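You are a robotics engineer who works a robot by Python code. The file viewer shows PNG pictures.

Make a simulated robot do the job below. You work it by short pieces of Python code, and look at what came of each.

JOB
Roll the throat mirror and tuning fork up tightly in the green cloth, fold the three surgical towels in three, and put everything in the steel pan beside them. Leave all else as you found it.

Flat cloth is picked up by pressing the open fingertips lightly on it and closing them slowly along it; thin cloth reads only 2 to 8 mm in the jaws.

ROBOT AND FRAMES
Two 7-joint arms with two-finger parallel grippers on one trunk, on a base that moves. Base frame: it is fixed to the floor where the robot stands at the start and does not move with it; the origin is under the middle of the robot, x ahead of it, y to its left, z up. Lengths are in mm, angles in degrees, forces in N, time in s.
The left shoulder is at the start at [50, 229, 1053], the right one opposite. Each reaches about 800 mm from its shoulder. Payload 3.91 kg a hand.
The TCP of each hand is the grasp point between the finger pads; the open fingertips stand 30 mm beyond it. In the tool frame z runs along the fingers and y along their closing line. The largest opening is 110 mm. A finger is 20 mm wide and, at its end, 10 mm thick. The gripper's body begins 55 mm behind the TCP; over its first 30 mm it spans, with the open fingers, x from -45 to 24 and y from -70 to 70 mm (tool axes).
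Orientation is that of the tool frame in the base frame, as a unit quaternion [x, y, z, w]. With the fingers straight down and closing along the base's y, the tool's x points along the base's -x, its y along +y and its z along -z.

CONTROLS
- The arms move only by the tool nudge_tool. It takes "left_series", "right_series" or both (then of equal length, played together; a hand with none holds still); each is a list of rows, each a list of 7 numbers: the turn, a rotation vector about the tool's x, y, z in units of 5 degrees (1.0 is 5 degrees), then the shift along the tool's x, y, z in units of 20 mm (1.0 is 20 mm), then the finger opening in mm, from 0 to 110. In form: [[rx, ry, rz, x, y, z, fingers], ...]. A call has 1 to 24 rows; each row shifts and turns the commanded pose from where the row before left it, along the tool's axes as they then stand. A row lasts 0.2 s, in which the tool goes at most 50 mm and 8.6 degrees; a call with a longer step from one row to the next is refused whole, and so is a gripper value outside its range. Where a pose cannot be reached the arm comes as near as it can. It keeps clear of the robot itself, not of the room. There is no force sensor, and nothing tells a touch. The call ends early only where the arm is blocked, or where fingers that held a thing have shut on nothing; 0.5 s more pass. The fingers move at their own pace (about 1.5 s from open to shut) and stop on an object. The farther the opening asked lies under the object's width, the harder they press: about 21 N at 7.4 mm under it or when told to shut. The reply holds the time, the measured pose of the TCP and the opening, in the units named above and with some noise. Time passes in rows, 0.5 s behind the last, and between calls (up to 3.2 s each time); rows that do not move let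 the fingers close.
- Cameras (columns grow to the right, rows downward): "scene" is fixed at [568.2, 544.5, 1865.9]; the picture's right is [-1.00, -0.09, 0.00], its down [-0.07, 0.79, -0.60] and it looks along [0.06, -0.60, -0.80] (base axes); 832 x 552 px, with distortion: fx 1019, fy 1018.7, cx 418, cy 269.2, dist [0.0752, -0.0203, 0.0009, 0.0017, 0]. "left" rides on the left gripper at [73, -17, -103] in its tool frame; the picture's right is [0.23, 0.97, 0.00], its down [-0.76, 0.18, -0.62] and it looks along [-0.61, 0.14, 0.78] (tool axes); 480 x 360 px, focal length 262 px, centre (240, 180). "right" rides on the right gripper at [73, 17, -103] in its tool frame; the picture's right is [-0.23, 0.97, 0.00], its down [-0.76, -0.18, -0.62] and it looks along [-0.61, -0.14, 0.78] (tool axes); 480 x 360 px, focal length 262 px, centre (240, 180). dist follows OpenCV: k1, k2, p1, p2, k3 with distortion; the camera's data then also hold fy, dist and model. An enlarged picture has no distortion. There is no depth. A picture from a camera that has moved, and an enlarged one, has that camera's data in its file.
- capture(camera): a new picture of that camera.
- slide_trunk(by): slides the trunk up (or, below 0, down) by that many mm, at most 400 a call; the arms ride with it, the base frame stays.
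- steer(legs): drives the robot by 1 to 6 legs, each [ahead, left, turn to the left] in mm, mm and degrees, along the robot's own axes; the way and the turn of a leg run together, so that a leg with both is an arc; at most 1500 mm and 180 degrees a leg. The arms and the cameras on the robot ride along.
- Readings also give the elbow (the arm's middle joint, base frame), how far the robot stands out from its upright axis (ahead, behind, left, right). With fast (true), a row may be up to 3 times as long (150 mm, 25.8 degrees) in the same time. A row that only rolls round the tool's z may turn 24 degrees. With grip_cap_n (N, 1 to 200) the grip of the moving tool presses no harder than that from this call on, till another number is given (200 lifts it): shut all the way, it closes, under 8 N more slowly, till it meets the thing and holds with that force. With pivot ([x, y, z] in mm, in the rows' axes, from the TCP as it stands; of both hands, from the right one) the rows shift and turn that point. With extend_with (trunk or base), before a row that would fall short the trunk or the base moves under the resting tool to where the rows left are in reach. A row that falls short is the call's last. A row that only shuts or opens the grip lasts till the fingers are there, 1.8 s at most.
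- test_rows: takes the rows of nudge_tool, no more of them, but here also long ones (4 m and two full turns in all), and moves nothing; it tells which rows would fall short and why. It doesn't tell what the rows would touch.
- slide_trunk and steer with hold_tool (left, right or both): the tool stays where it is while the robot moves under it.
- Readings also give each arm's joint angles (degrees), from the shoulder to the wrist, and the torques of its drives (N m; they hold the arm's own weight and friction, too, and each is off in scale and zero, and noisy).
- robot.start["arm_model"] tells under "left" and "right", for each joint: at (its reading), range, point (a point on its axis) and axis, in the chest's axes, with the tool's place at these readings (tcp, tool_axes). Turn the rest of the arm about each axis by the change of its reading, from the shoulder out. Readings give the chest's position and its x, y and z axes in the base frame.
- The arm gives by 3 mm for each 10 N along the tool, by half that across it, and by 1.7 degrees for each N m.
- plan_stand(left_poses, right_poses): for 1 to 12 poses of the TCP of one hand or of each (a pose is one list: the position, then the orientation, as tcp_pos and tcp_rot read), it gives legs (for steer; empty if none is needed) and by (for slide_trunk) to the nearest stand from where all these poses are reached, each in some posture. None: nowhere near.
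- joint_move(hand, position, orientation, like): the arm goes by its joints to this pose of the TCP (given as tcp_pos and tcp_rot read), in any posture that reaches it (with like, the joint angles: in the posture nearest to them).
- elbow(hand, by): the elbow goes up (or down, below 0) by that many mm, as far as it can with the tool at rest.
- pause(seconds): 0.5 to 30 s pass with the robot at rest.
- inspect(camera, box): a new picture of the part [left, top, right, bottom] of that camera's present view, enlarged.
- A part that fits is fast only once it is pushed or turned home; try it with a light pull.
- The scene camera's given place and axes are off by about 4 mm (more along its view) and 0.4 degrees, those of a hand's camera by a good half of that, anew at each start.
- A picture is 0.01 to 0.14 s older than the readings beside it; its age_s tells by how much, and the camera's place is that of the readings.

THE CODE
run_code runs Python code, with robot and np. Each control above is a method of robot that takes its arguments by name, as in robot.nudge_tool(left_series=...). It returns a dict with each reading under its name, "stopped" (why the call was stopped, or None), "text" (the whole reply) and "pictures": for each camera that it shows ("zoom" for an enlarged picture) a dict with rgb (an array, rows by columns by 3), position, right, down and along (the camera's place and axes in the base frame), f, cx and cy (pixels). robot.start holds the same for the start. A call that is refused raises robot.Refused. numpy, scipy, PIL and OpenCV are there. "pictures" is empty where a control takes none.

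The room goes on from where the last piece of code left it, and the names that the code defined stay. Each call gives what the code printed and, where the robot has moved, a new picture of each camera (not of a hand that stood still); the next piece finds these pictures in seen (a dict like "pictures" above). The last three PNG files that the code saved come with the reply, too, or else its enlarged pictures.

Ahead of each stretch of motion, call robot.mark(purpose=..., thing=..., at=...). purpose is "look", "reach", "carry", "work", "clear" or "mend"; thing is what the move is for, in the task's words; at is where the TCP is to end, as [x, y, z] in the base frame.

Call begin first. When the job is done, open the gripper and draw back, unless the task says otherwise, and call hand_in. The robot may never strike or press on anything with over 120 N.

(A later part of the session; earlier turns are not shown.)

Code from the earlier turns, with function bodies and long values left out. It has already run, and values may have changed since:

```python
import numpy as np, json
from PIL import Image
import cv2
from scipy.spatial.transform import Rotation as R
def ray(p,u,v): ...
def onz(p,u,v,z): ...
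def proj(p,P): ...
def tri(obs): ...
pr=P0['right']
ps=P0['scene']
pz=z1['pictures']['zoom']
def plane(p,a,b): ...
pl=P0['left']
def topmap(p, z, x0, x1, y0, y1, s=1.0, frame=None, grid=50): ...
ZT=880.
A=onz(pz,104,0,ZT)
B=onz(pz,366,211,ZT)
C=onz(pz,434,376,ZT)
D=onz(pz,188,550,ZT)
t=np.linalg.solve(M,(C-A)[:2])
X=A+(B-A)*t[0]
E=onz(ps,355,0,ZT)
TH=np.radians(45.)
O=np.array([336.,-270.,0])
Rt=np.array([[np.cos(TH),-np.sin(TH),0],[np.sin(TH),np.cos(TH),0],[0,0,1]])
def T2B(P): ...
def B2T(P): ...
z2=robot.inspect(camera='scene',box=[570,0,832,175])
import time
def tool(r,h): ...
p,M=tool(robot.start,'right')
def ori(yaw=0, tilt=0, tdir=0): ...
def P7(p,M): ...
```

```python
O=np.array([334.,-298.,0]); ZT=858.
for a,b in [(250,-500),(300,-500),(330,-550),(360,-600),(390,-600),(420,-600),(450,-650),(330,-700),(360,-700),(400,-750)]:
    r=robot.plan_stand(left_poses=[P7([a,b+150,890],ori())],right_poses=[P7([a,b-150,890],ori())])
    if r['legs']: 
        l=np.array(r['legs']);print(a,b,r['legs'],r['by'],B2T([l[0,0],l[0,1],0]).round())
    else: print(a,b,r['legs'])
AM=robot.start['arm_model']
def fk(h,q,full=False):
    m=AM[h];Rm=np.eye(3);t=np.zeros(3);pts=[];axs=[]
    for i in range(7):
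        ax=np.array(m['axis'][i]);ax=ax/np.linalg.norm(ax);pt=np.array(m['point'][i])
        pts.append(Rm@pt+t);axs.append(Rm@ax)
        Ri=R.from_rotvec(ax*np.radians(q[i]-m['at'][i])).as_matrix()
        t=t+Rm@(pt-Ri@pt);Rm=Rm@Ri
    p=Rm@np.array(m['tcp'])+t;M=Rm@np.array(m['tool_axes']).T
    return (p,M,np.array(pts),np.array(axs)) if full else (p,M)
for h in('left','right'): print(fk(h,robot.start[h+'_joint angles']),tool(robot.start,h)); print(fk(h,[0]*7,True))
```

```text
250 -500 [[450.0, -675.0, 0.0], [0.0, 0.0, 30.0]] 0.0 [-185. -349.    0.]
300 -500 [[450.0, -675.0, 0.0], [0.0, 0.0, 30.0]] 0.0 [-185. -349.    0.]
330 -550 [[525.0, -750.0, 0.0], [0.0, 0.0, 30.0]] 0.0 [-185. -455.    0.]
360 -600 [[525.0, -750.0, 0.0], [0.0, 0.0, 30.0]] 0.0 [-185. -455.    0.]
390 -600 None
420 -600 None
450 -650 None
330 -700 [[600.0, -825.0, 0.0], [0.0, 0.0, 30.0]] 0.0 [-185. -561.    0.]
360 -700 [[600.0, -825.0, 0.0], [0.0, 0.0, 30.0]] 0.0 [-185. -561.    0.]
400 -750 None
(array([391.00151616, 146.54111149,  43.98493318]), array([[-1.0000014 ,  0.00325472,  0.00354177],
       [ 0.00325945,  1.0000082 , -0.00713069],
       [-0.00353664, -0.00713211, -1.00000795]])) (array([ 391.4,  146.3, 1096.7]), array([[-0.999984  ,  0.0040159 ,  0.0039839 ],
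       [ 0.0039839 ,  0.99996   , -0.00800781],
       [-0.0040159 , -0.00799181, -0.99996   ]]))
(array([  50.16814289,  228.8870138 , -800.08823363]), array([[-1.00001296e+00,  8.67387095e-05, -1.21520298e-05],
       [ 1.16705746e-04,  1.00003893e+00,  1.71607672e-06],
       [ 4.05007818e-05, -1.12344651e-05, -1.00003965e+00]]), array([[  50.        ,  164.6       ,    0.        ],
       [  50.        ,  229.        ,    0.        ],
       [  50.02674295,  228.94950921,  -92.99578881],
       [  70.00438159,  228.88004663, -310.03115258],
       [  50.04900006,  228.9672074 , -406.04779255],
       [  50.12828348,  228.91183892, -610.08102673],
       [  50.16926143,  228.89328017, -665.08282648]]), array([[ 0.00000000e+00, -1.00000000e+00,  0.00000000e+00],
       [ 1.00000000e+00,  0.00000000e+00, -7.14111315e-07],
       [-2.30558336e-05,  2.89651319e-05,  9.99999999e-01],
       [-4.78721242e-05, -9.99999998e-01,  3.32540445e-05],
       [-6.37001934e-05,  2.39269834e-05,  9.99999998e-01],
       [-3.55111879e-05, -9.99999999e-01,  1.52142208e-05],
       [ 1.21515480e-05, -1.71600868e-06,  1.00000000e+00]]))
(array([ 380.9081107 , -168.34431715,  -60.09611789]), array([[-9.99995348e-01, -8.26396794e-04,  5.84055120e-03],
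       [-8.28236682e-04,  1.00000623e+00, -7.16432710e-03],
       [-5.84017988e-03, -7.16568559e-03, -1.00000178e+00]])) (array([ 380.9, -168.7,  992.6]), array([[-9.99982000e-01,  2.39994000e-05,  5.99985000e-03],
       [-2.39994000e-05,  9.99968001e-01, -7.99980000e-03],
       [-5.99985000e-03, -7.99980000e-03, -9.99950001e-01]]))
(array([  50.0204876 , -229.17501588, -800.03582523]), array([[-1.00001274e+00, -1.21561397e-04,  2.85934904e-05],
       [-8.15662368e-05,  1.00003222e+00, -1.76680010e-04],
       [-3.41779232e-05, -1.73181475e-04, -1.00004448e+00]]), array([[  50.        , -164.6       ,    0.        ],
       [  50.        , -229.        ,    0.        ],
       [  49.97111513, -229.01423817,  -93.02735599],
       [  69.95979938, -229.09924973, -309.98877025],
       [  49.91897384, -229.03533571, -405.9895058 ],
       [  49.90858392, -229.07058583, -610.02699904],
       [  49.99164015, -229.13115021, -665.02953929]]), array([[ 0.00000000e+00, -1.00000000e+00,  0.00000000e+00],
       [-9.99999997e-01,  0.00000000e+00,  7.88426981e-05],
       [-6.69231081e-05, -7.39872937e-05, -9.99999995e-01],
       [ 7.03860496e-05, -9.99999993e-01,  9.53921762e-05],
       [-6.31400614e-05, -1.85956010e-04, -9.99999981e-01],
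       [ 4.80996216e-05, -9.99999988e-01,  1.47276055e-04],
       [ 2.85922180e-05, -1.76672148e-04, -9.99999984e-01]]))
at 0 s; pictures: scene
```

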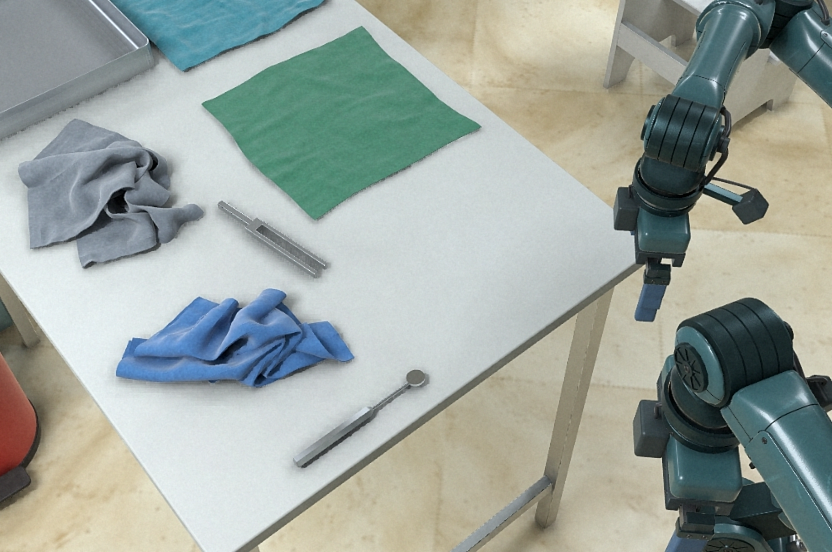

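```python
def probe(x,y,hd):
    Rz=R.from_euler('z',hd,degrees=True)
    def mk(sgn):
        out=[]
        for ang in (-10,50,110):
            d=np.radians(ang*sgn);p=np.array([50+560*np.cos(d),sgn*229+560*np.sin(d),1000])
            p=Rz.apply(p)+[x,y,0]
            q=(Rz*R.from_euler('z',ang*sgn+180,degrees=True)*R.from_quat([0,1,0,0])).as_quat()
            out.append(list(map(float,p))+list(map(float,q)))
        return out
    r=robot.plan_stand(left_poses=mk(1),right_poses=mk(-1))
    return r['legs'],r['by']
for x,y,hd in [(0,-150,30),(0,-225,30),(0,-300,30),(75,-300,30),(75,-375,30),(75,-450,30),(150,-450,30),(150,-525,30),(225,-525,30),(225,-600,30),(300,-600,30),(375,-675,30),(375,-600,30),(75,-450,60),(150,-525,60),(225,-600,60),(300,-675,60),(450,-675,60),(525,-675,30),(600,-750,60)]:
    t0=time.time();print((x,y,hd),B2T([x,y,0]).round()[:2],probe(x,y,hd),round(time.time()-t0,1))
```

```text
(0, -150, 30) [-132.  341.] ([[0.0, -150.0, 0.0], [0.0, 0.0, 30.0]], 100.0) 0.1
(0, -225, 30) [-185.  288.] ([[0.0, -225.0, 0.0], [0.0, 0.0, 30.0]], 100.0) 0.1
(0, -300, 30) [-238.  235.] ([[0.0, -300.0, 0.0], [0.0, 0.0, 30.0]], 100.0) 0.1
(75, -300, 30) [-185.  182.] (None, None) 0.1
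(75, -375, 30) [-238.  129.] (None, None) 0.1
(75, -450, 30) [-291.   76.] ([[75.0, -450.0, 0.0], [0.0, 0.0, 30.0]], 100.0) 0.1
(150, -450, 30) [-238.   23.] (None, None) 0.1
(150, -525, 30) [-291.  -30.] ([[150.0, -525.0, 0.0], [0.0, 0.0, 30.0]], 100.0) 0.1
(225, -525, 30) [-238.  -83.] (None, None) 0.1
(225, -600, 30) [-291. -136.] ([[225.0, -600.0, 0.0], [0.0, 0.0, 30.0]], 100.0) 0.1
(300, -600, 30) [-238. -190.] (None, None) 0.1
(375, -675, 30) [-238. -296.] ([[375.0, -675.0, 0.0], [0.0, 0.0, 30.0]], 100.0) 0.1
(375, -600, 30) [-185. -243.] (None, None) 0.1
(75, -450, 60) [-291.   76.] ([[75.0, -450.0, 0.0], [0.0, 0.0, 60.0]], 100.0) 0.1
(150, -525, 60) [-291.  -30.] ([[150.0, -525.0, 0.0], [0.0, 0.0, 60.0]], 100.0) 0.1
(225, -600, 60) [-291. -136.] ([[225.0, -600.0, 0.0], [0.0, 0.0, 60.0]], 100.0) 0.1
(300, -675, 60) [-291. -243.] ([[300.0, -675.0, 0.0], [0.0, 0.0, 60.0]], 100.0) 0.1
(450, -675, 60) [-185. -349.] ([[450.0, -675.0, 0.0], [0.0, 0.0, 60.0]], 100.0) 0.1
(525, -675, 30) [-132. -402.] (None, None) 0.1
(600, -750, 60) [-132. -508.] (None, None) 0.1
at 0 s; pictures: scene
```

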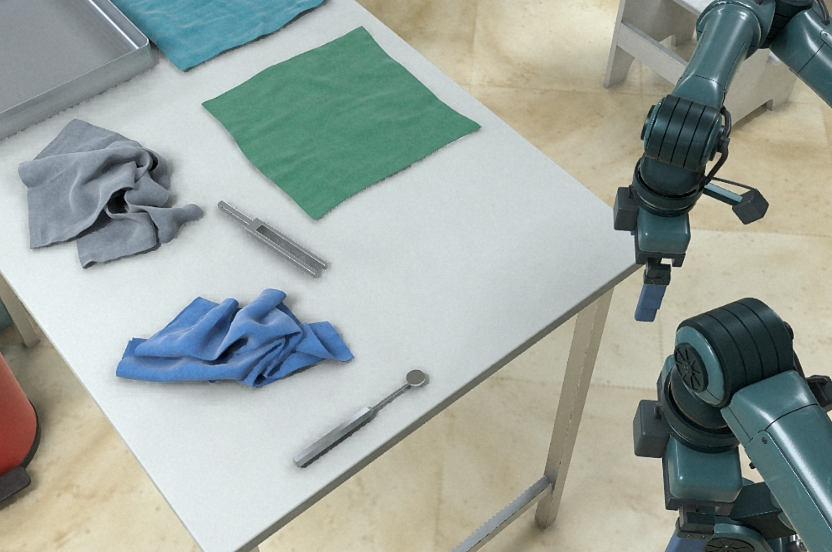

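```python
free=[]
for x,y,hd in [(-75,-225,30),(-75,-375,30),(0,-450,30),(-150,-525,30),(0,-525,30),(75,-600,30),(150,-675,30),(225,-750,30)]:
    pr_=probe(x,y,hd);print((x,y,hd),B2T([x,y,0]).round()[:2],pr_);free.append(pr_[0] is not None)
def show(r):
    print('t',r['t'],'stopped',r['stopped'])
    for h in('left','right'):
        if h+'_tcp_pos' in r:
            p,M=tool(r,h);print(h,B2T(p).round(1),'z-axis',(Rt.T@M)[:,2].round(2),'x-axis',(Rt.T@M)[:,0].round(2),'w',r[h+'_width'],'q',r[h+'_joint angles'])
    x,y,hd=r['robot x, y, heading'];print('base',B2T([x,y,0])[:2].round(1),hd,'chest z',r['chest position'][2])
if all(free[:3]):
    robot.mark(purpose='reach',thing='throat mirror and tuning fork',at=[float(v) for v in T2B([190,-590,993])])
    r=robot.steer(legs=[[-143,-511,45.3]]);show(r);print(r['text'])
```

```text
(-75, -225, 30) [-238.  341.] ([[-75.0, -225.0, 0.0], [0.0, 0.0, 30.0]], 100.0)
(-75, -375, 30) [-344.  235.] ([[-75.0, -375.0, 0.0], [0.0, 0.0, 30.0]], 100.0)
(0, -450, 30) [-344.  129.] ([[0.0, -450.0, 0.0], [0.0, 0.0, 30.0]], 100.0)
(-150, -525, 30) [-503.  182.] ([[-150.0, -525.0, 0.0], [0.0, 0.0, 30.0]], 100.0)
(0, -525, 30) [-397.   76.] ([[0.0, -525.0, 0.0], [0.0, 0.0, 30.0]], 100.0)
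(75, -600, 30) [-397.  -30.] ([[75.0, -600.0, 0.0], [0.0, 0.0, 30.0]], 100.0)
(150, -675, 30) [-397. -136.] ([[150.0, -675.0, 0.0], [0.0, 0.0, 30.0]], 100.0)
(225, -750, 30) [-397. -243.] ([[225.0, -750.0, 0.0], [0.0, 0.0, 30.0]], 100.0)
t 4.8 stopped None
left [  51.5  191.6 1096.7] z-axis [ 0.   -0.01 -1.  ] x-axis [-1. -0. -0.] w 110.0 q [135.5, 37.0, -104.3, 100.5, -52.4, 97.3, -118.7]
right [  43.5 -123.   992.4] z-axis [ 0.01 -0.01 -1.  ] x-axis [-1.   -0.01 -0.01] w 110.0 q [109.9, 46.4, -88.1, 115.4, -70.9, 98.9, -109.4]
base [-339.    43.3] 45.3 chest z 1053.0
t: 4.8
left_tcp_pos: [234.9, -126.1, 1096.7]
left_tcp_rot: [-0.385, 0.923, -0.003, 0.003]
left_width: 110.0
left_joint angles: [135.5, 37.0, -104.3, 100.5, -52.4, 97.3, -118.7]
left_joint torques: [10.87, -2.58, 5.03, -3.51, 0.01, -0.13, 0.12]
left_elbow: [-55.9, -59.0, 1233.9]
right_tcp_pos: [451.7, -354.2, 992.4]
right_tcp_rot: [-0.387, 0.922, -0.002, 0.004]
right_width: 110.0
right_joint angles: [109.9, 46.4, -88.1, 115.4, -70.9, 98.9, -109.4]
right_joint torques: [10.2, -1.1, 4.71, -2.1, -0.2, 0.12, 0.05]
right_elbow: [563.1, -628.0, 1130.9]
trunk travel left (down, up): [-273.0, 230.0]
robot x, y, heading: [63.7, -507.1, 45.3]
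stands out: [440.0, 300.0, 470.0, 500.0]
chest position: [64.8, -507.3, 1053.0]
chest axes: [[0.7013, 0.7129, -0.0003], [-0.7129, 0.7013, 0.0002], [0.0003, 0.0001, 1.0]]
at 5 s; pictures: scene, right, left
```

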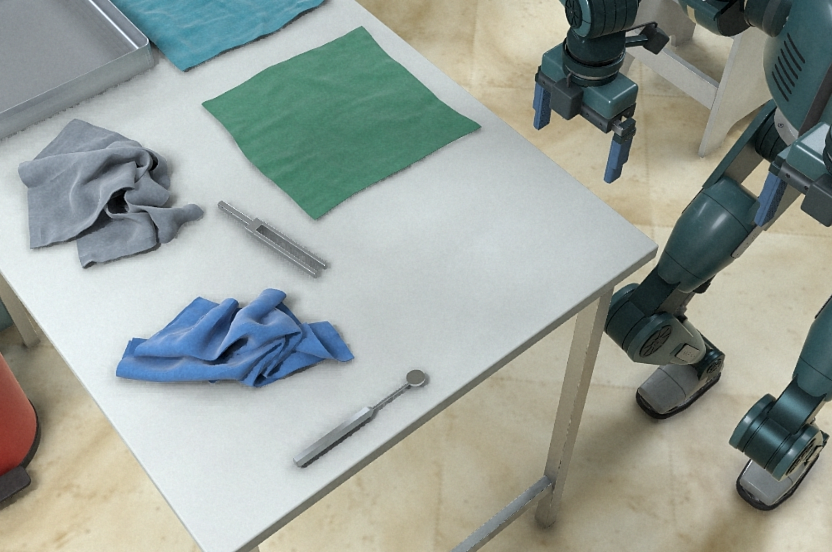

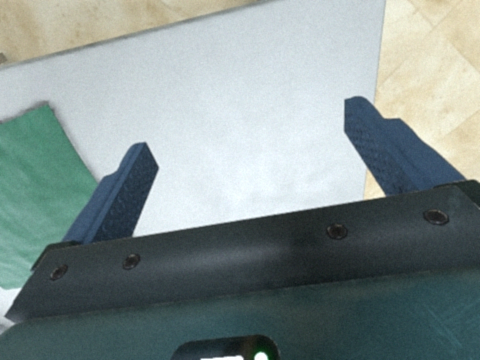

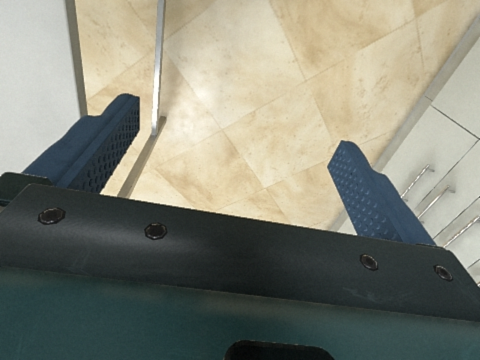

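```python
P1=dict(seen); r1=r
print(T2B([0,0,0]))
Image.fromarray(P1['right']['rgb']).resize((1440,1080),Image.BICUBIC).save('a.png')
z3=robot.inspect(camera='scene',box=[450,60,750,270]);pz3=z3['pictures']['zoom'];im=pz3['rgb'].copy()
p,M=tool(r1,'right')
pts=[p+M@np.array([x,y,30]) for x in(-10,10) for y in (55,65,-55,-65)]
pL,ML=tool(r1,'left');pts+=[pL+ML@np.array([x,y,30]) for x in(-10,10) for y in (-55,-65)]
uv=proj(pz3,pts);print(uv.round(1))
im=cv2.resize(im,None,fx=2,fy=2,interpolation=cv2.INTER_CUBIC)
for u,v in uv: cv2.circle(im,(int(u*2),int(v*2)),2,(255,0,0),-1)
Image.fromarray(im).save('b.png')
```

```text
[ 334. -298.    0.]
[[435.4 286.9]
 [451.4 299.3]
 [266.7 155.9]
 [252.  144.5]
 [465.3 266.3]
 [481.3 278.6]
 [296.5 137. ]
 [281.8 125.7]
 [840.  411.1]
 [819.6 396. ]
 [872.3 386.1]
 [851.9 371.2]]
at 5 s; pictures: a.png, b.png
```

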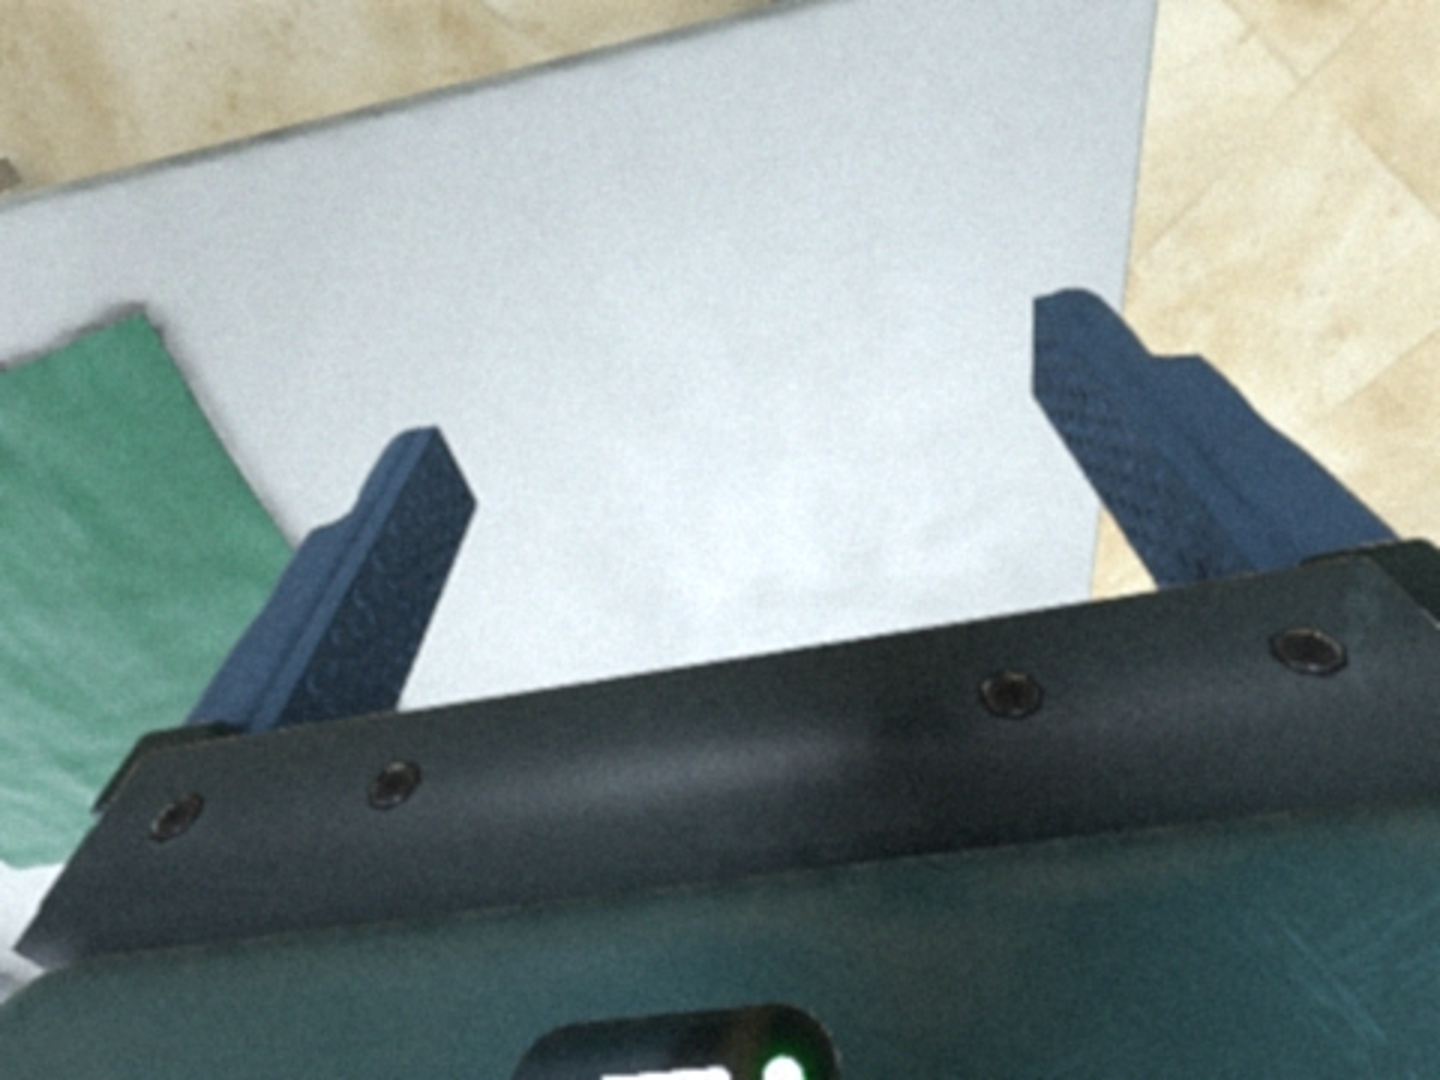

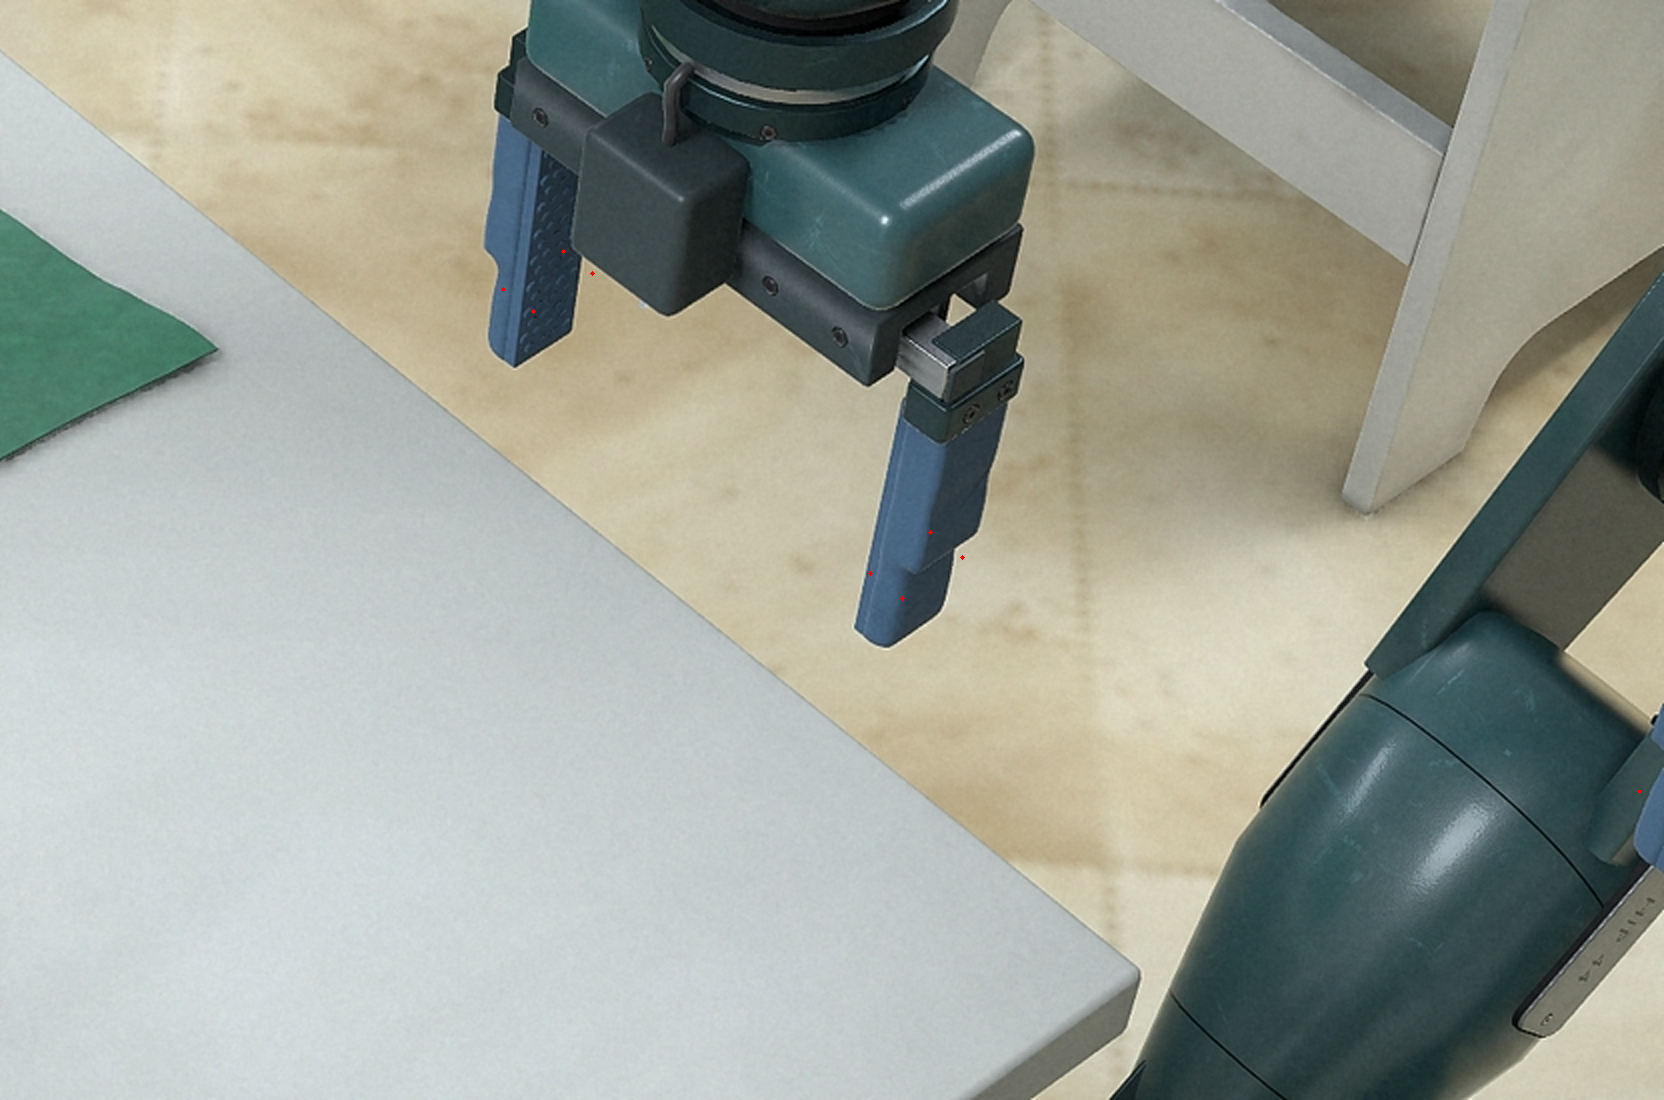

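```python
def px3(u,v): return ((u-1)/3,(v-1)/3)
for z in [840,850,860,870]:
    print(z,'short b',[B2T(onz(p,*px3(u,v),z))[1].round(1) for p,u,v in [(pr,231,178),(pr,1030,608),(P1['right'],1158,0),(P1['right'],1090,595),(pl,0,231),(pl,422,601)]],
      'long a',[B2T(onz(p,*px3(u,v),z))[0].round(1) for p,u,v in [(pr,231,178),(pr,75,840),(P1['right'],0,213),(P1['right'],830,0)]], B2T(onz(P1['right'],*px3(145,310),z)).round(1))
from scipy.optimize import least_squares
def adj(p,x):
    q=dict(p);Rm=R.from_rotvec(np.radians(x[3:6])).as_matrix()
    q['position']=np.array(p['position'])+x[:3]
    for k in('right','down','along'): q[k]=Rm@np.array(p[k])
    return q
p,M=tool(r1,'right');p0,M0=tool(robot.start,'right')
SOBS=[(pz3,p+M@[-10,-55,30],(514/2,367/2)),(pz3,p+M@[10,-55,30],(573/2,327/2)),(pz3,p+M@[-10,55,30],(855/2,628/2)),(pz,p0+M0@[-10,65,30],(436,548))]
def res(x): 
    return np.concatenate([(proj(adj(c,x),P)[0]-uv)/5 for c,P,uv in SOBS]+[x[:3]/4,x[3:]/.4])
XS=least_squares(res,np.zeros(6)).x;print(XS,res(XS).round(1))
for z in [840,850,860,870]: print(z,B2T(onz(adj(pz3,XS),1141/2,972/2,z)).round(1),B2T(onz(adj(pz3,XS),217/2,349/2,z)).round(1))
```

```text
840 short b [np.float64(-10.3), np.float64(-10.9), np.float64(3.3), np.float64(0.2), np.float64(-23.1), np.float64(-27.4)] long a [np.float64(-10.1), np.float64(-17.9), np.float64(-7.9), np.float64(-6.0)] [  29.7 -319.8  840. ]
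850 short b [np.float64(-5.0), np.float64(-5.6), np.float64(-0.9), np.float64(-3.9), np.float64(-13.7), np.float64(-17.9)] long a [np.float64(-6.4), np.float64(-13.9), np.float64(-8.8), np.float64(-6.9)] [  27.3 -311.3  850. ]
860 short b [np.float64(0.3), np.float64(-0.2), np.float64(-5.1), np.float64(-8.0), np.float64(-4.3), np.float64(-8.4)] long a [np.float64(-2.7), np.float64(-9.9), np.float64(-9.7), np.float64(-7.9)] [  24.9 -302.9  860. ]
870 short b [np.float64(5.6), np.float64(5.1), np.float64(-9.3), np.float64(-12.1), np.float64(5.1), np.float64(1.1)] long a [np.float64(1.0), np.float64(-5.9), np.float64(-10.6), np.float64(-8.9)] [  22.5 -294.4  870. ]
[ 0.32522758 -0.83352752  1.23515201 -0.49524621 -0.0771361  -0.26161474] [ 0.4 -0.4  0.4 -0.2  0.1 -0.4 -0.7  0.5  0.1 -0.2  0.3 -1.2 -0.2 -0.7]
840 [-11.4  -8.9 840. ] [  16.7 -317.2  840. ]
850 [ -3.9  -4.7 850. ] [  24.  -309.9  850. ]
860 [ 3.6e+00 -4.0e-01  8.6e+02] [  31.2 -302.6  860. ]
870 [ 11.1   3.9 870. ] [  38.5 -295.4  870. ]
at 5 s; pictures: none, as the robot has not moved
```

```python
ZT=853.
robot.mark(purpose='reach',thing='throat mirror and tuning fork',at=[float(v) for v in T2B([185,-600,993])])
r=robot.steer(legs=[[0,-250,0],[138,-228,-0.3]]);show(r);print(r['stands out'])
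```

```text
t 9.9 stopped None
left [ 195.1 -285.5 1096.9] z-axis [ 0.   -0.01 -1.  ] x-axis [-1.    0.01 -0.  ] w 110.0 q [135.5, 37.0, -104.3, 100.4, -52.4, 97.3, -118.7]
right [ 183.4 -600.6  992.7] z-axis [ 0.01 -0.01 -1.  ] x-axis [-1.    0.   -0.01] w 110.0 q [109.9, 46.4, -88.1, 115.4, -70.9, 98.9, -109.4]
base [-198.2 -430.3] 44.7 chest z 1052.9
[440.0, 300.0, 470.0, 500.0]
at 10 s; pictures: scene, right, left
```

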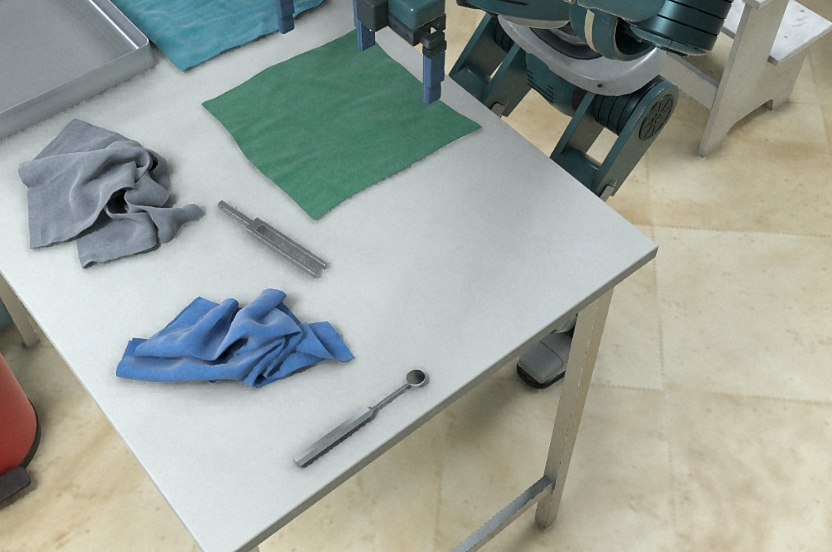

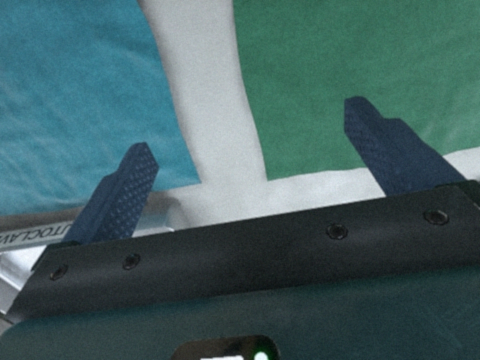

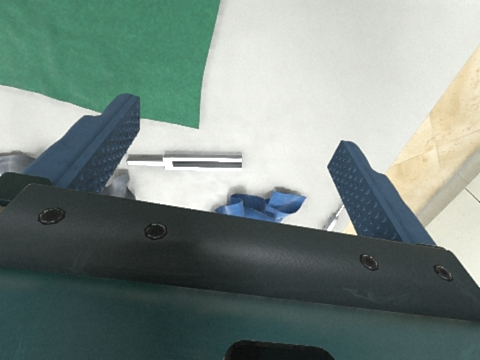

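```python
P2=dict(seen); r2=r; cur=r
def zoom(cam,box):
    p=robot.inspect(camera=cam,box=[int(b) for b in box])['pictures']['zoom']
    return adj(p,XS) if cam=='scene' else p
def S(): return adj(robot.capture(camera='scene')['pictures']['scene'],XS)
def tm(p,a0,a1,b0,b1,s=1.5,z=None,grid=50): return topmap(p,ZT+1 if z is None else z,a0,a1,b0,b1,s,frame=T2B,grid=grid)
def sv(n,im): Image.fromarray(im).save(n+'.png')
def Tz(p,u,v,z=None): return B2T(onz(p,u,v,ZT+1 if z is None else z))
sv('a',tm(adj(P2['scene'],XS),-30,680,-1000,30,1.4))
sv('b',tm(P2['left'],-30,680,-1000,30,1.4))
sv('c',tm(P2['right'],-30,680,-1000,30,1.4))
```

```text
at 10 s; pictures: a.png, b.png, c.png
```

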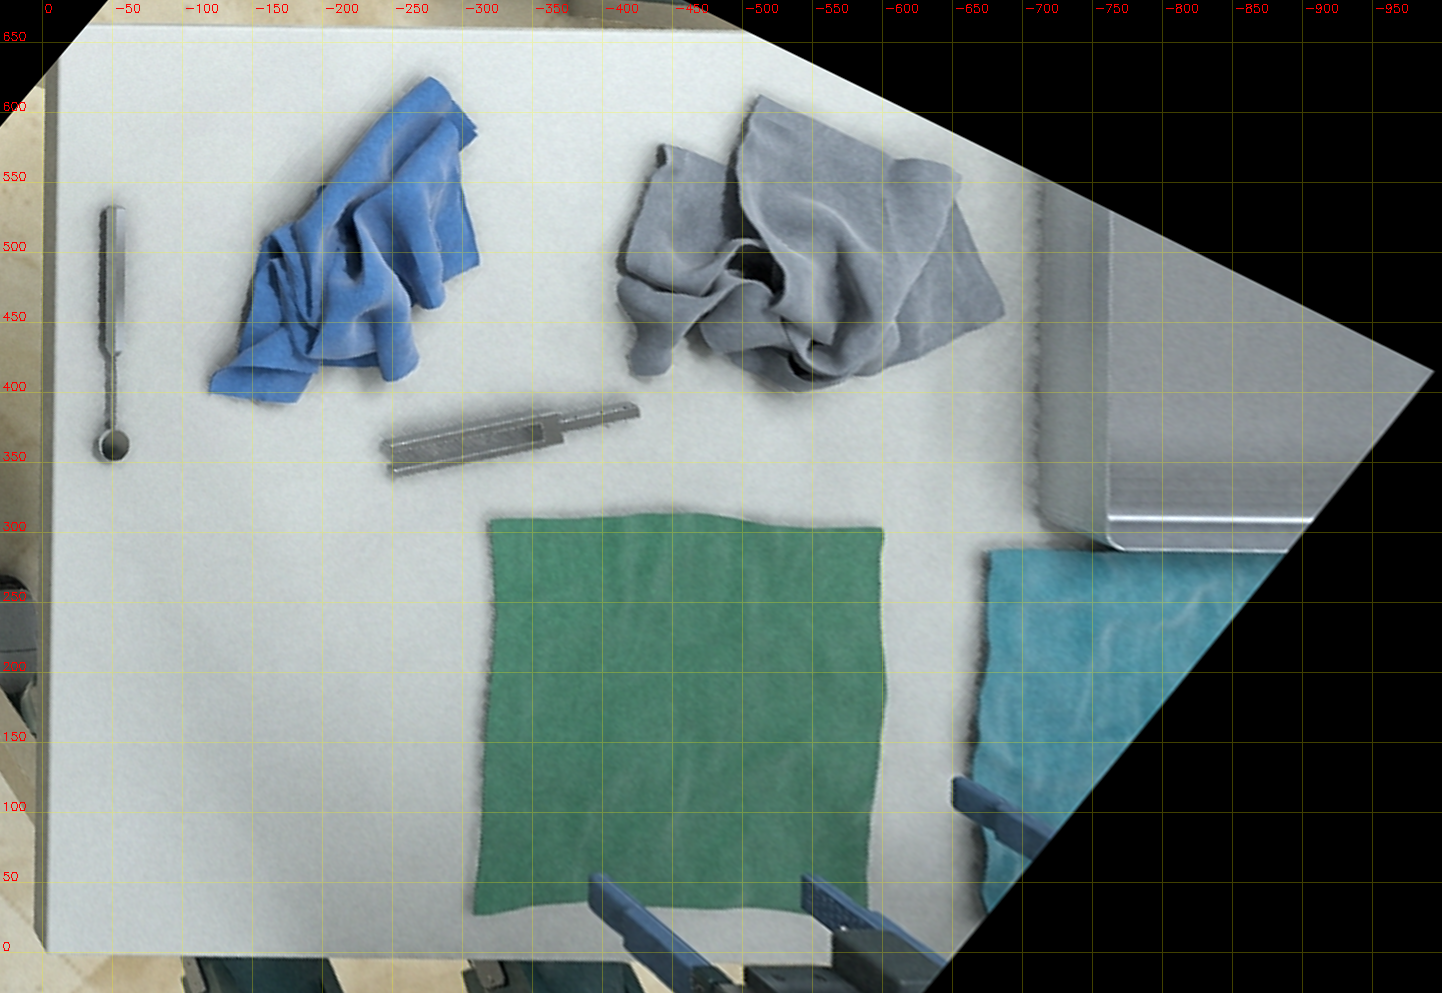

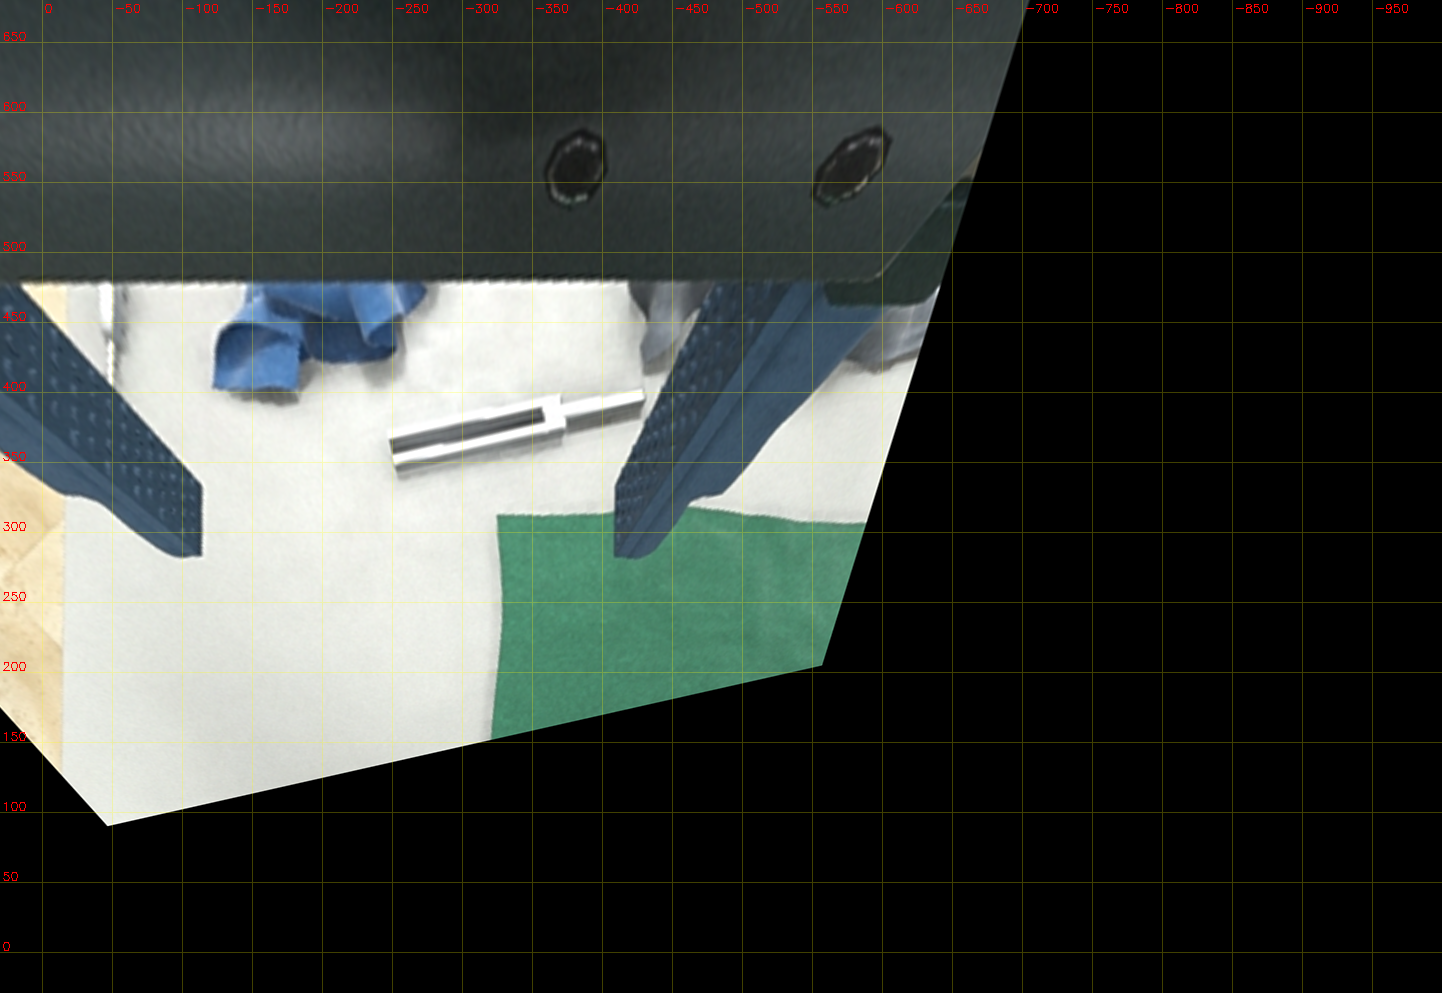

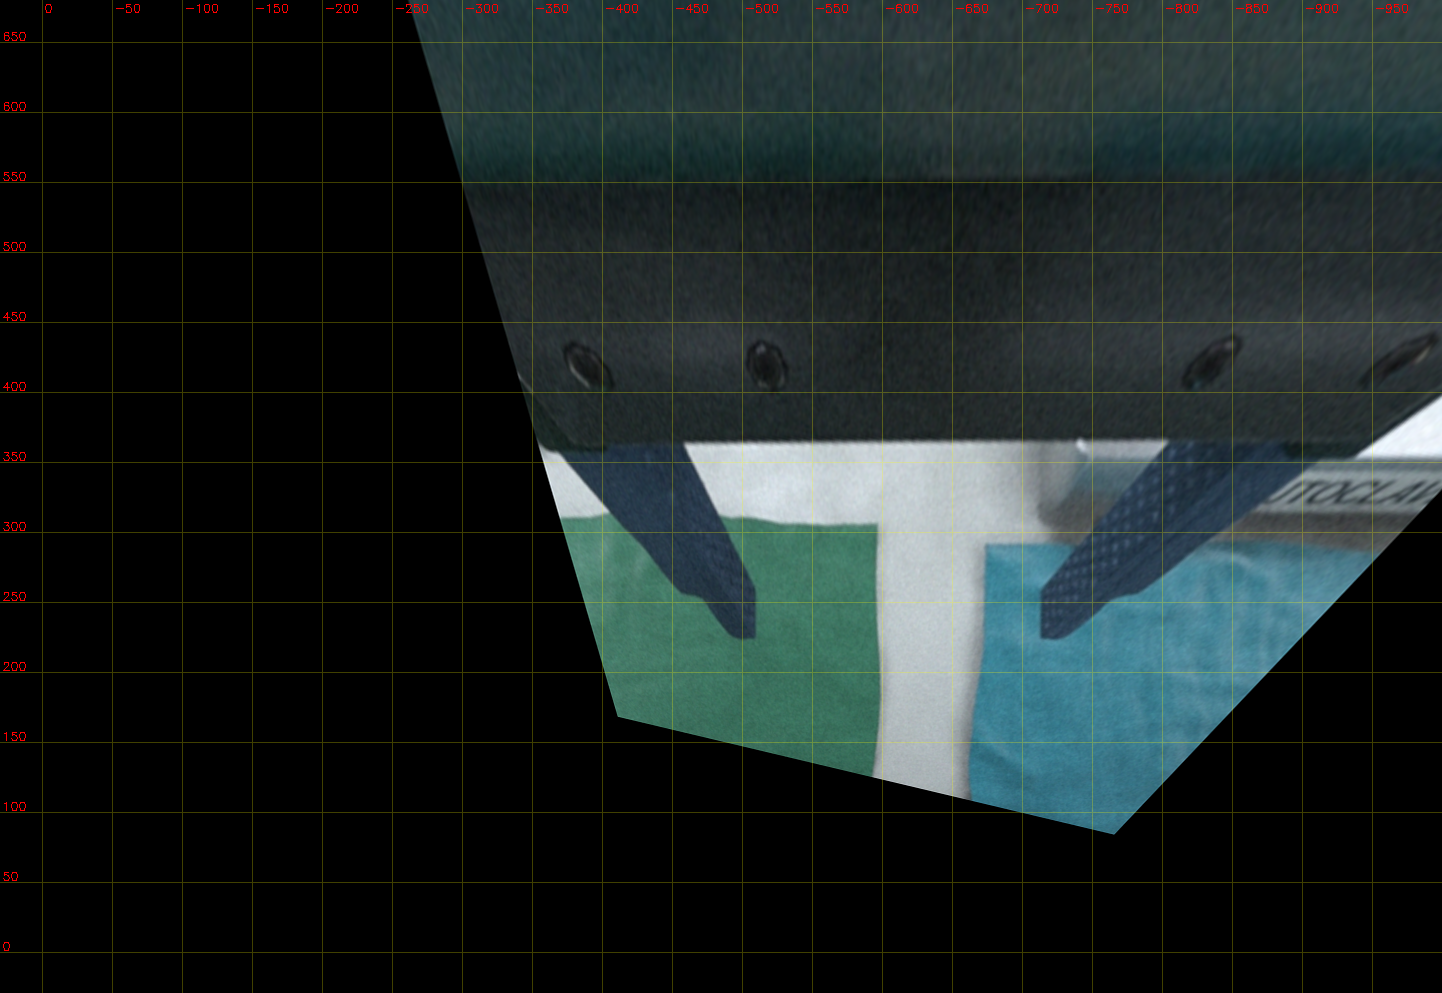

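```python
zf=zoom('scene',[205,190,345,290]);zm=zoom('scene',[285,360,445,475]);zl=zoom('left',[110,120,260,200])
sv('a',np.vstack([zf['rgb'],zm['rgb']]));sv('b',zl['rgb'])
def chest(r): return np.array(r['chest position']),np.array(r['chest axes']).T
def ik(h,pT,MT,cp,cM,q0,w=None,iters=60):
    p=cM.T@(T2B(pT)-cp);M=cM.T@Rt@MT
    rg=np.array(AM[h]['range']);q=np.array(q0,float)
    for it in range(iters):
        pp,MM,pts,axs=fk(h,q,True)
        e=np.concatenate([(p-pp)/200,R.from_matrix(M@MM.T).as_rotvec()])
        if np.linalg.norm(e)<2e-3: break
        J=np.vstack([np.cross(axs,pp-pts).T/200,axs.T])
        Jw=J.copy()
        for k in range(2):
            dq=Jw.T@np.linalg.solve(Jw@Jw.T+.003*np.eye(6),e)
            bad=((q<=rg[:,0]+2.01)&(dq<0))|((q>=rg[:,1]-2.01)&(dq>0))
            Jw[:,bad]=0
        dq=np.degrees(dq);dq*=min(1,20/np.abs(dq).max())
        q=np.clip(q+dq,rg[:,0]+2,rg[:,1]-2)
    return q,np.linalg.norm(e)
cp,cM=chest(cur)
def chk(h,poses,dz):
    q=cur[h+'_joint angles']
    for p,M in poses:
        q,e=ik(h,p,M,cp+[0,0,dz],cM,q);el=B2T(cM@fk(h,q,True)[2][3]+cp+[0,0,dz])
        print('  ',h,np.round(p),q.round(),round(e,3),'elbow',el.round())
for dz in (60,130,200):
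    print(dz)
    chk('right',[([371,-335,884],ori(-79)),([237,-450,886],ori(-90)),([235+21,-450,885],ori(-90,-45,0)),([200,-450,885],ori(-90,45,0)),([35,-570,884],ori(-90))],dz)
    chk('left',[([462,-51,884],ori(0,22,0)),([237,-430,895],ori(90,22,90)),([300,-345,884],ori(90))],dz)
```

```text
60
   right [ 371 -335  884] [ 86. -21. -90.  23. -93.  86. -58.] 0.026 elbow [ 135. -531. 1092.]
   right [ 237 -450  886] [ 85.  18. -91.  96. -95.  88. -13.] 0.0 elbow [ 152. -738. 1089.]
   right [ 256 -450  885] [ 83.  -1. -97.  41. -59. 113. -44.] 0.001 elbow [ 159. -635. 1071.]
   right [ 200 -450  885] [ 101.   10. -118.  126. -137.   86.   36.] 0.0 elbow [ 157. -699. 1160.]
   right [  35 -570  884] [  99.   40. -110.  142.  -93.   77.   10.] 0.108 elbow [  99. -846. 1145.]
   left [462 -51 884] [  95.   41. -114.   55.  -80.   54. -166.] 0.002 elbow [ 100.  -12. 1128.]
   left [ 237 -430  895] [ 102.   -1. -112.   82.  -79.   92.  -11.] 0.001 elbow [ 159. -227. 1167.]
   left [ 300 -345  884] [  98.   23. -109.   87.  -81.   75.  -28.] 0.0 elbow [ 145.  -98. 1148.]
130
   right [ 371 -335  884] [ 78. -21. -90.  21. -98.  79. -58.] 0.054 elbow [ 129. -531. 1124.]
   right [ 237 -450  886] [  77.   17.  -93.   92. -103.   83.  -14.] 0.0 elbow [ 146. -734. 1115.]
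   right [ 256 -450  885] [ 73.  -6. -91.  30. -72. 112. -51.] 0.0 elbow [ 146. -608. 1095.]
   right [ 200 -450  885] [  80.   14. -115.  120. -154.   91.   28.] 0.0 elbow [ 151. -719. 1122.]
   right [  35 -570  884] [  79.   43. -109.  142. -116.   81.   12.] 0.023 elbow [  84. -859. 1130.]
   left [462 -51 884] [  87.   38. -114.   50.  -79.   47. -168.] 0.0 elbow [ 109.  -25. 1163.]
   left [ 237 -430  895] [  92.   -2. -114.   78.  -87.   89.  -10.] 0.002 elbow [ 164. -233. 1186.]
   left [ 300 -345  884] [  90.   22. -110.   84.  -88.   70.  -28.] 0.0 elbow [ 150. -105. 1175.]
200
   right [ 371 -335  884] [  70.  -21.  -90.   19. -103.   71.  -59.] 0.11 elbow [ 119. -531. 1159.]
   right [ 237 -450  886] [  69.   16.  -95.   86. -110.   78.  -17.] 0.0 elbow [ 136. -725. 1143.]
   right [ 256 -450  885] [ 67. -12. -92.  16. -78. 108. -60.] 0.187 elbow [ 128. -578. 1136.]
   right [ 200 -450  885] [  74.   11. -123.  111. -161.   86.   33.] 0.0 elbow [ 145. -704. 1159.]
   right [  35 -570  884] [  78.   38. -124.  135. -128.   70.   16.] 0.0 elbow [  97. -840. 1190.]
   left [462 -51 884] [  73.   35.  -99.   41.  -90.   45. -170.] 0.022 elbow [ 109.  -42. 1173.]
   left [ 237 -430  895] [  70.   -0.  -98.   71. -113.   98.  -14.] 0.001 elbow [ 145. -224. 1144.]
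   left [ 300 -345  884] [  68.   22.  -90.   77. -109.   78.  -32.] 0.0 elbow [ 129. -107. 1142.]
at 10 s; pictures: a.png, b.png
```

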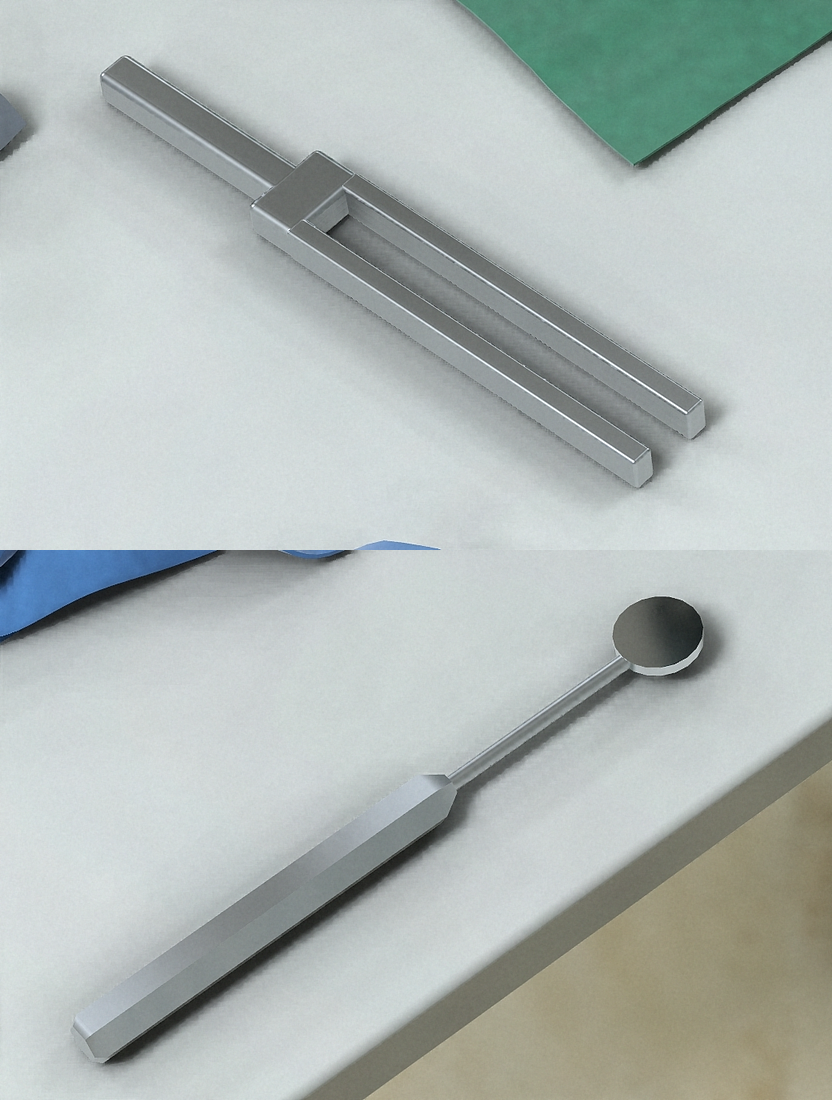

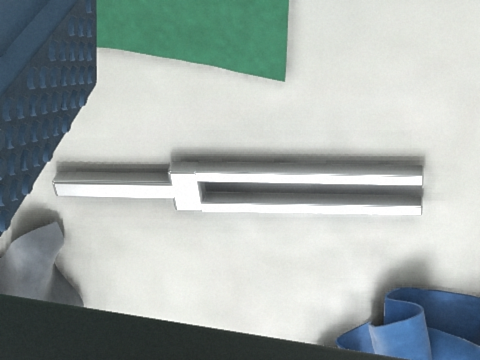

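```python
from scipy.interpolate import PchipInterpolator
from scipy.spatial.transform import Slerp
H=('left','right')
def meas(r,h):
    p,M=tool(r,h);return B2T(p),Rt.T@M
cmd={h:meas(cur,h) for h in H}; wid={'left':110.,'right':110.}
def sync(*hs):
    for h in (hs or H): cmd[h]=meas(cur,h)
def W(p=None,M=None,w=None,v=40,n=None): return dict(p=None if p is None else np.array(p,float),M=M,w=w,v=v,n=n)
def tipW(tip,M,w=None,v=40,n=None,d=30): return W(np.array(tip,float)-d*M[:,2],M,w,v,n)
def ang(A,B): return np.degrees(np.linalg.norm(R.from_matrix(A.T@B).as_rotvec()))
def plan(wps,smooth=True,rv=7.5):
    hs=list(wps);K=len(wps[hs[0]]);Ps={};Ms={};Ws={}
    for h in hs:
        Ps[h]=[cmd[h][0]];Ms[h]=[cmd[h][1]];Ws[h]=[wid[h]]
        for x in wps[h]:
            Ps[h].append(Ps[h][-1] if x['p'] is None else x['p']);Ms[h].append(Ms[h][-1] if x['M'] is None else x['M']);Ws[h].append(Ws[h][-1] if x['w'] is None else x['w'])
    ns=[max(max(int(np.ceil(np.linalg.norm(Ps[h][k+1]-Ps[h][k])/wps[h][k]['v'])),int(np.ceil(ang(Ms[h][k],Ms[h][k+1])/rv)),wps[h][k]['n'] or 1) for h in hs) for k in range(K)]
    while True:
        t=np.concatenate([[0],np.cumsum(ns)]);tt=np.arange(1,t[-1]+1);out={};bad=None
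        for h in hs:
            A=np.array(Ps[h])
            P=PchipInterpolator(t,A)(tt) if smooth and K>1 else np.stack([np.interp(tt,t,A[:,i]) for i in range(3)],1)
            M=Slerp(t,R.from_matrix(Ms[h]))(tt).as_matrix()
            w=[Ws[h][np.searchsorted(t,x)] for x in tt]
            out[h]=list(zip(P,M,w))
            d=np.linalg.norm(np.diff(np.vstack([A[0],P]),axis=0),axis=1)
            if d.max()>49: bad=np.searchsorted(t,tt[d.argmax()])-1
        if bad is None: return out
        ns[bad]+=1
def rows_of(seq,p,M):
    rows=[]
    for P,Mn,w in seq:
        rows.append([float(x) for x in list(np.degrees(R.from_matrix(M.T@Mn).as_rotvec())/5)+list(M.T@(P-p)/20)+[w]]);p,M=P,Mn
    return rows
def run(out,quiet=False,**kw):
    global cur
    N=len(next(iter(out.values())));nc=int(np.ceil(N/24));sz=int(np.ceil(N/nc))
    for i in range(0,N,sz):
        args={h+'_series':rows_of(out[h][i:i+sz],*cmd[h]) for h in out}
        cur=robot.nudge_tool(**args,**kw)
        for h in out: P,M,w=out[h][min(i+sz,N)-1];cmd[h]=(P,M);wid[h]=w
        if cur['stopped']: print('STOPPED',cur['stopped'],cur['text']);sync(*out);break
    if not quiet or cur['stopped']:
        for h in out:
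            p,M=meas(cur,h);print('t',cur['t'],h,p.round(1),'err',(p-cmd[h][0]).round(1),round(ang(M,cmd[h][1]),1),'w',cur[h+'_width'],'q',np.round(cur[h+'_joint angles']).astype(int).tolist(),'tq',cur[h+'_joint torques'])
    return cur
def go(left=None,right=None,smooth=True,rv=7.5,**kw):
    return run(plan({h:x for h,x in(('left',left),('right',right)) if x},smooth,rv),**kw)
def test(left=None,right=None):
    args={}
    for h,x in(('left',left),('right',right)):
        if x:
            p,M=cmd[h];w=wid[h];seq=[]
            for y in x:
                p=p if y['p'] is None else y['p'];M=M if y['M'] is None else y['M'];w=w if y['w'] is None else y['w'];seq.append((p,M,w))
            args[h+'_series']=rows_of(seq,*cmd[h])
    print(robot.test_rows(**args)['text'])
def mark(purpose,thing,p): robot.mark(purpose=purpose,thing=thing,at=[round(float(v),1) for v in T2B(p)])
mark('reach','tuning fork',cmd['right'][0])
cur=robot.slide_trunk(by=110,hold_tool='both');show(cur);sync()
for tl in (22,28,35):
    print(tl);M=ori(0,tl,0);M2=ori(90,tl,90)
    test(left=[tipW([465,-51,910],M),tipW([465,-51,858],M),tipW([400,-150,950],ori(45,tl,45)),tipW([237,-430,870],M2)])
M=ori(-79,16,101)
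test(right=[tipW([372,-355,910],M),tipW([372,-355,858],M),tipW([237,-480,860],ori(-90,16,90)),tipW([237,-455,865],ori(-90,-45,0)),tipW([200,-455,865],ori(-90,0,0)),tipW([200,-455,865],ori(-90,45,0))])
```

```text
t 12.0 stopped None
left [ 195.7 -286.2 1096.1] z-axis [ 0.   -0.01 -1.  ] x-axis [-1.    0.01 -0.  ] w 110.0 q [127.0, 40.0, -110.4, 112.7, -62.7, 83.9, -113.9]
right [ 183.7 -601.3  991.6] z-axis [ 0.01 -0.01 -1.  ] x-axis [-1.    0.01 -0.01] w 110.0 q [99.1, 48.1, -96.5, 120.8, -85.0, 87.6, -107.8]
base [-198.1 -430.5] 44.7 chest z 1162.0
22
every row is in reach
28
left hand would fall short: row 4 (row 4: the arm would meet the other arm; short by 9.0 mm and 1.0 degrees; the last pose is in reach with the trunk moved by 50.0 mm; with extend_with the robot looks for a place from which the rows are in reach)
35
left hand would fall short: row 4 (row 4: the arm would meet the other arm; short by 28.0 mm and 4.0 degrees; the last pose is in reach with the trunk moved by -100.0 mm; with extend_with the robot looks for a place from which the rows are in reach)
every row is in reach
at 12 s; pictures: scene
```

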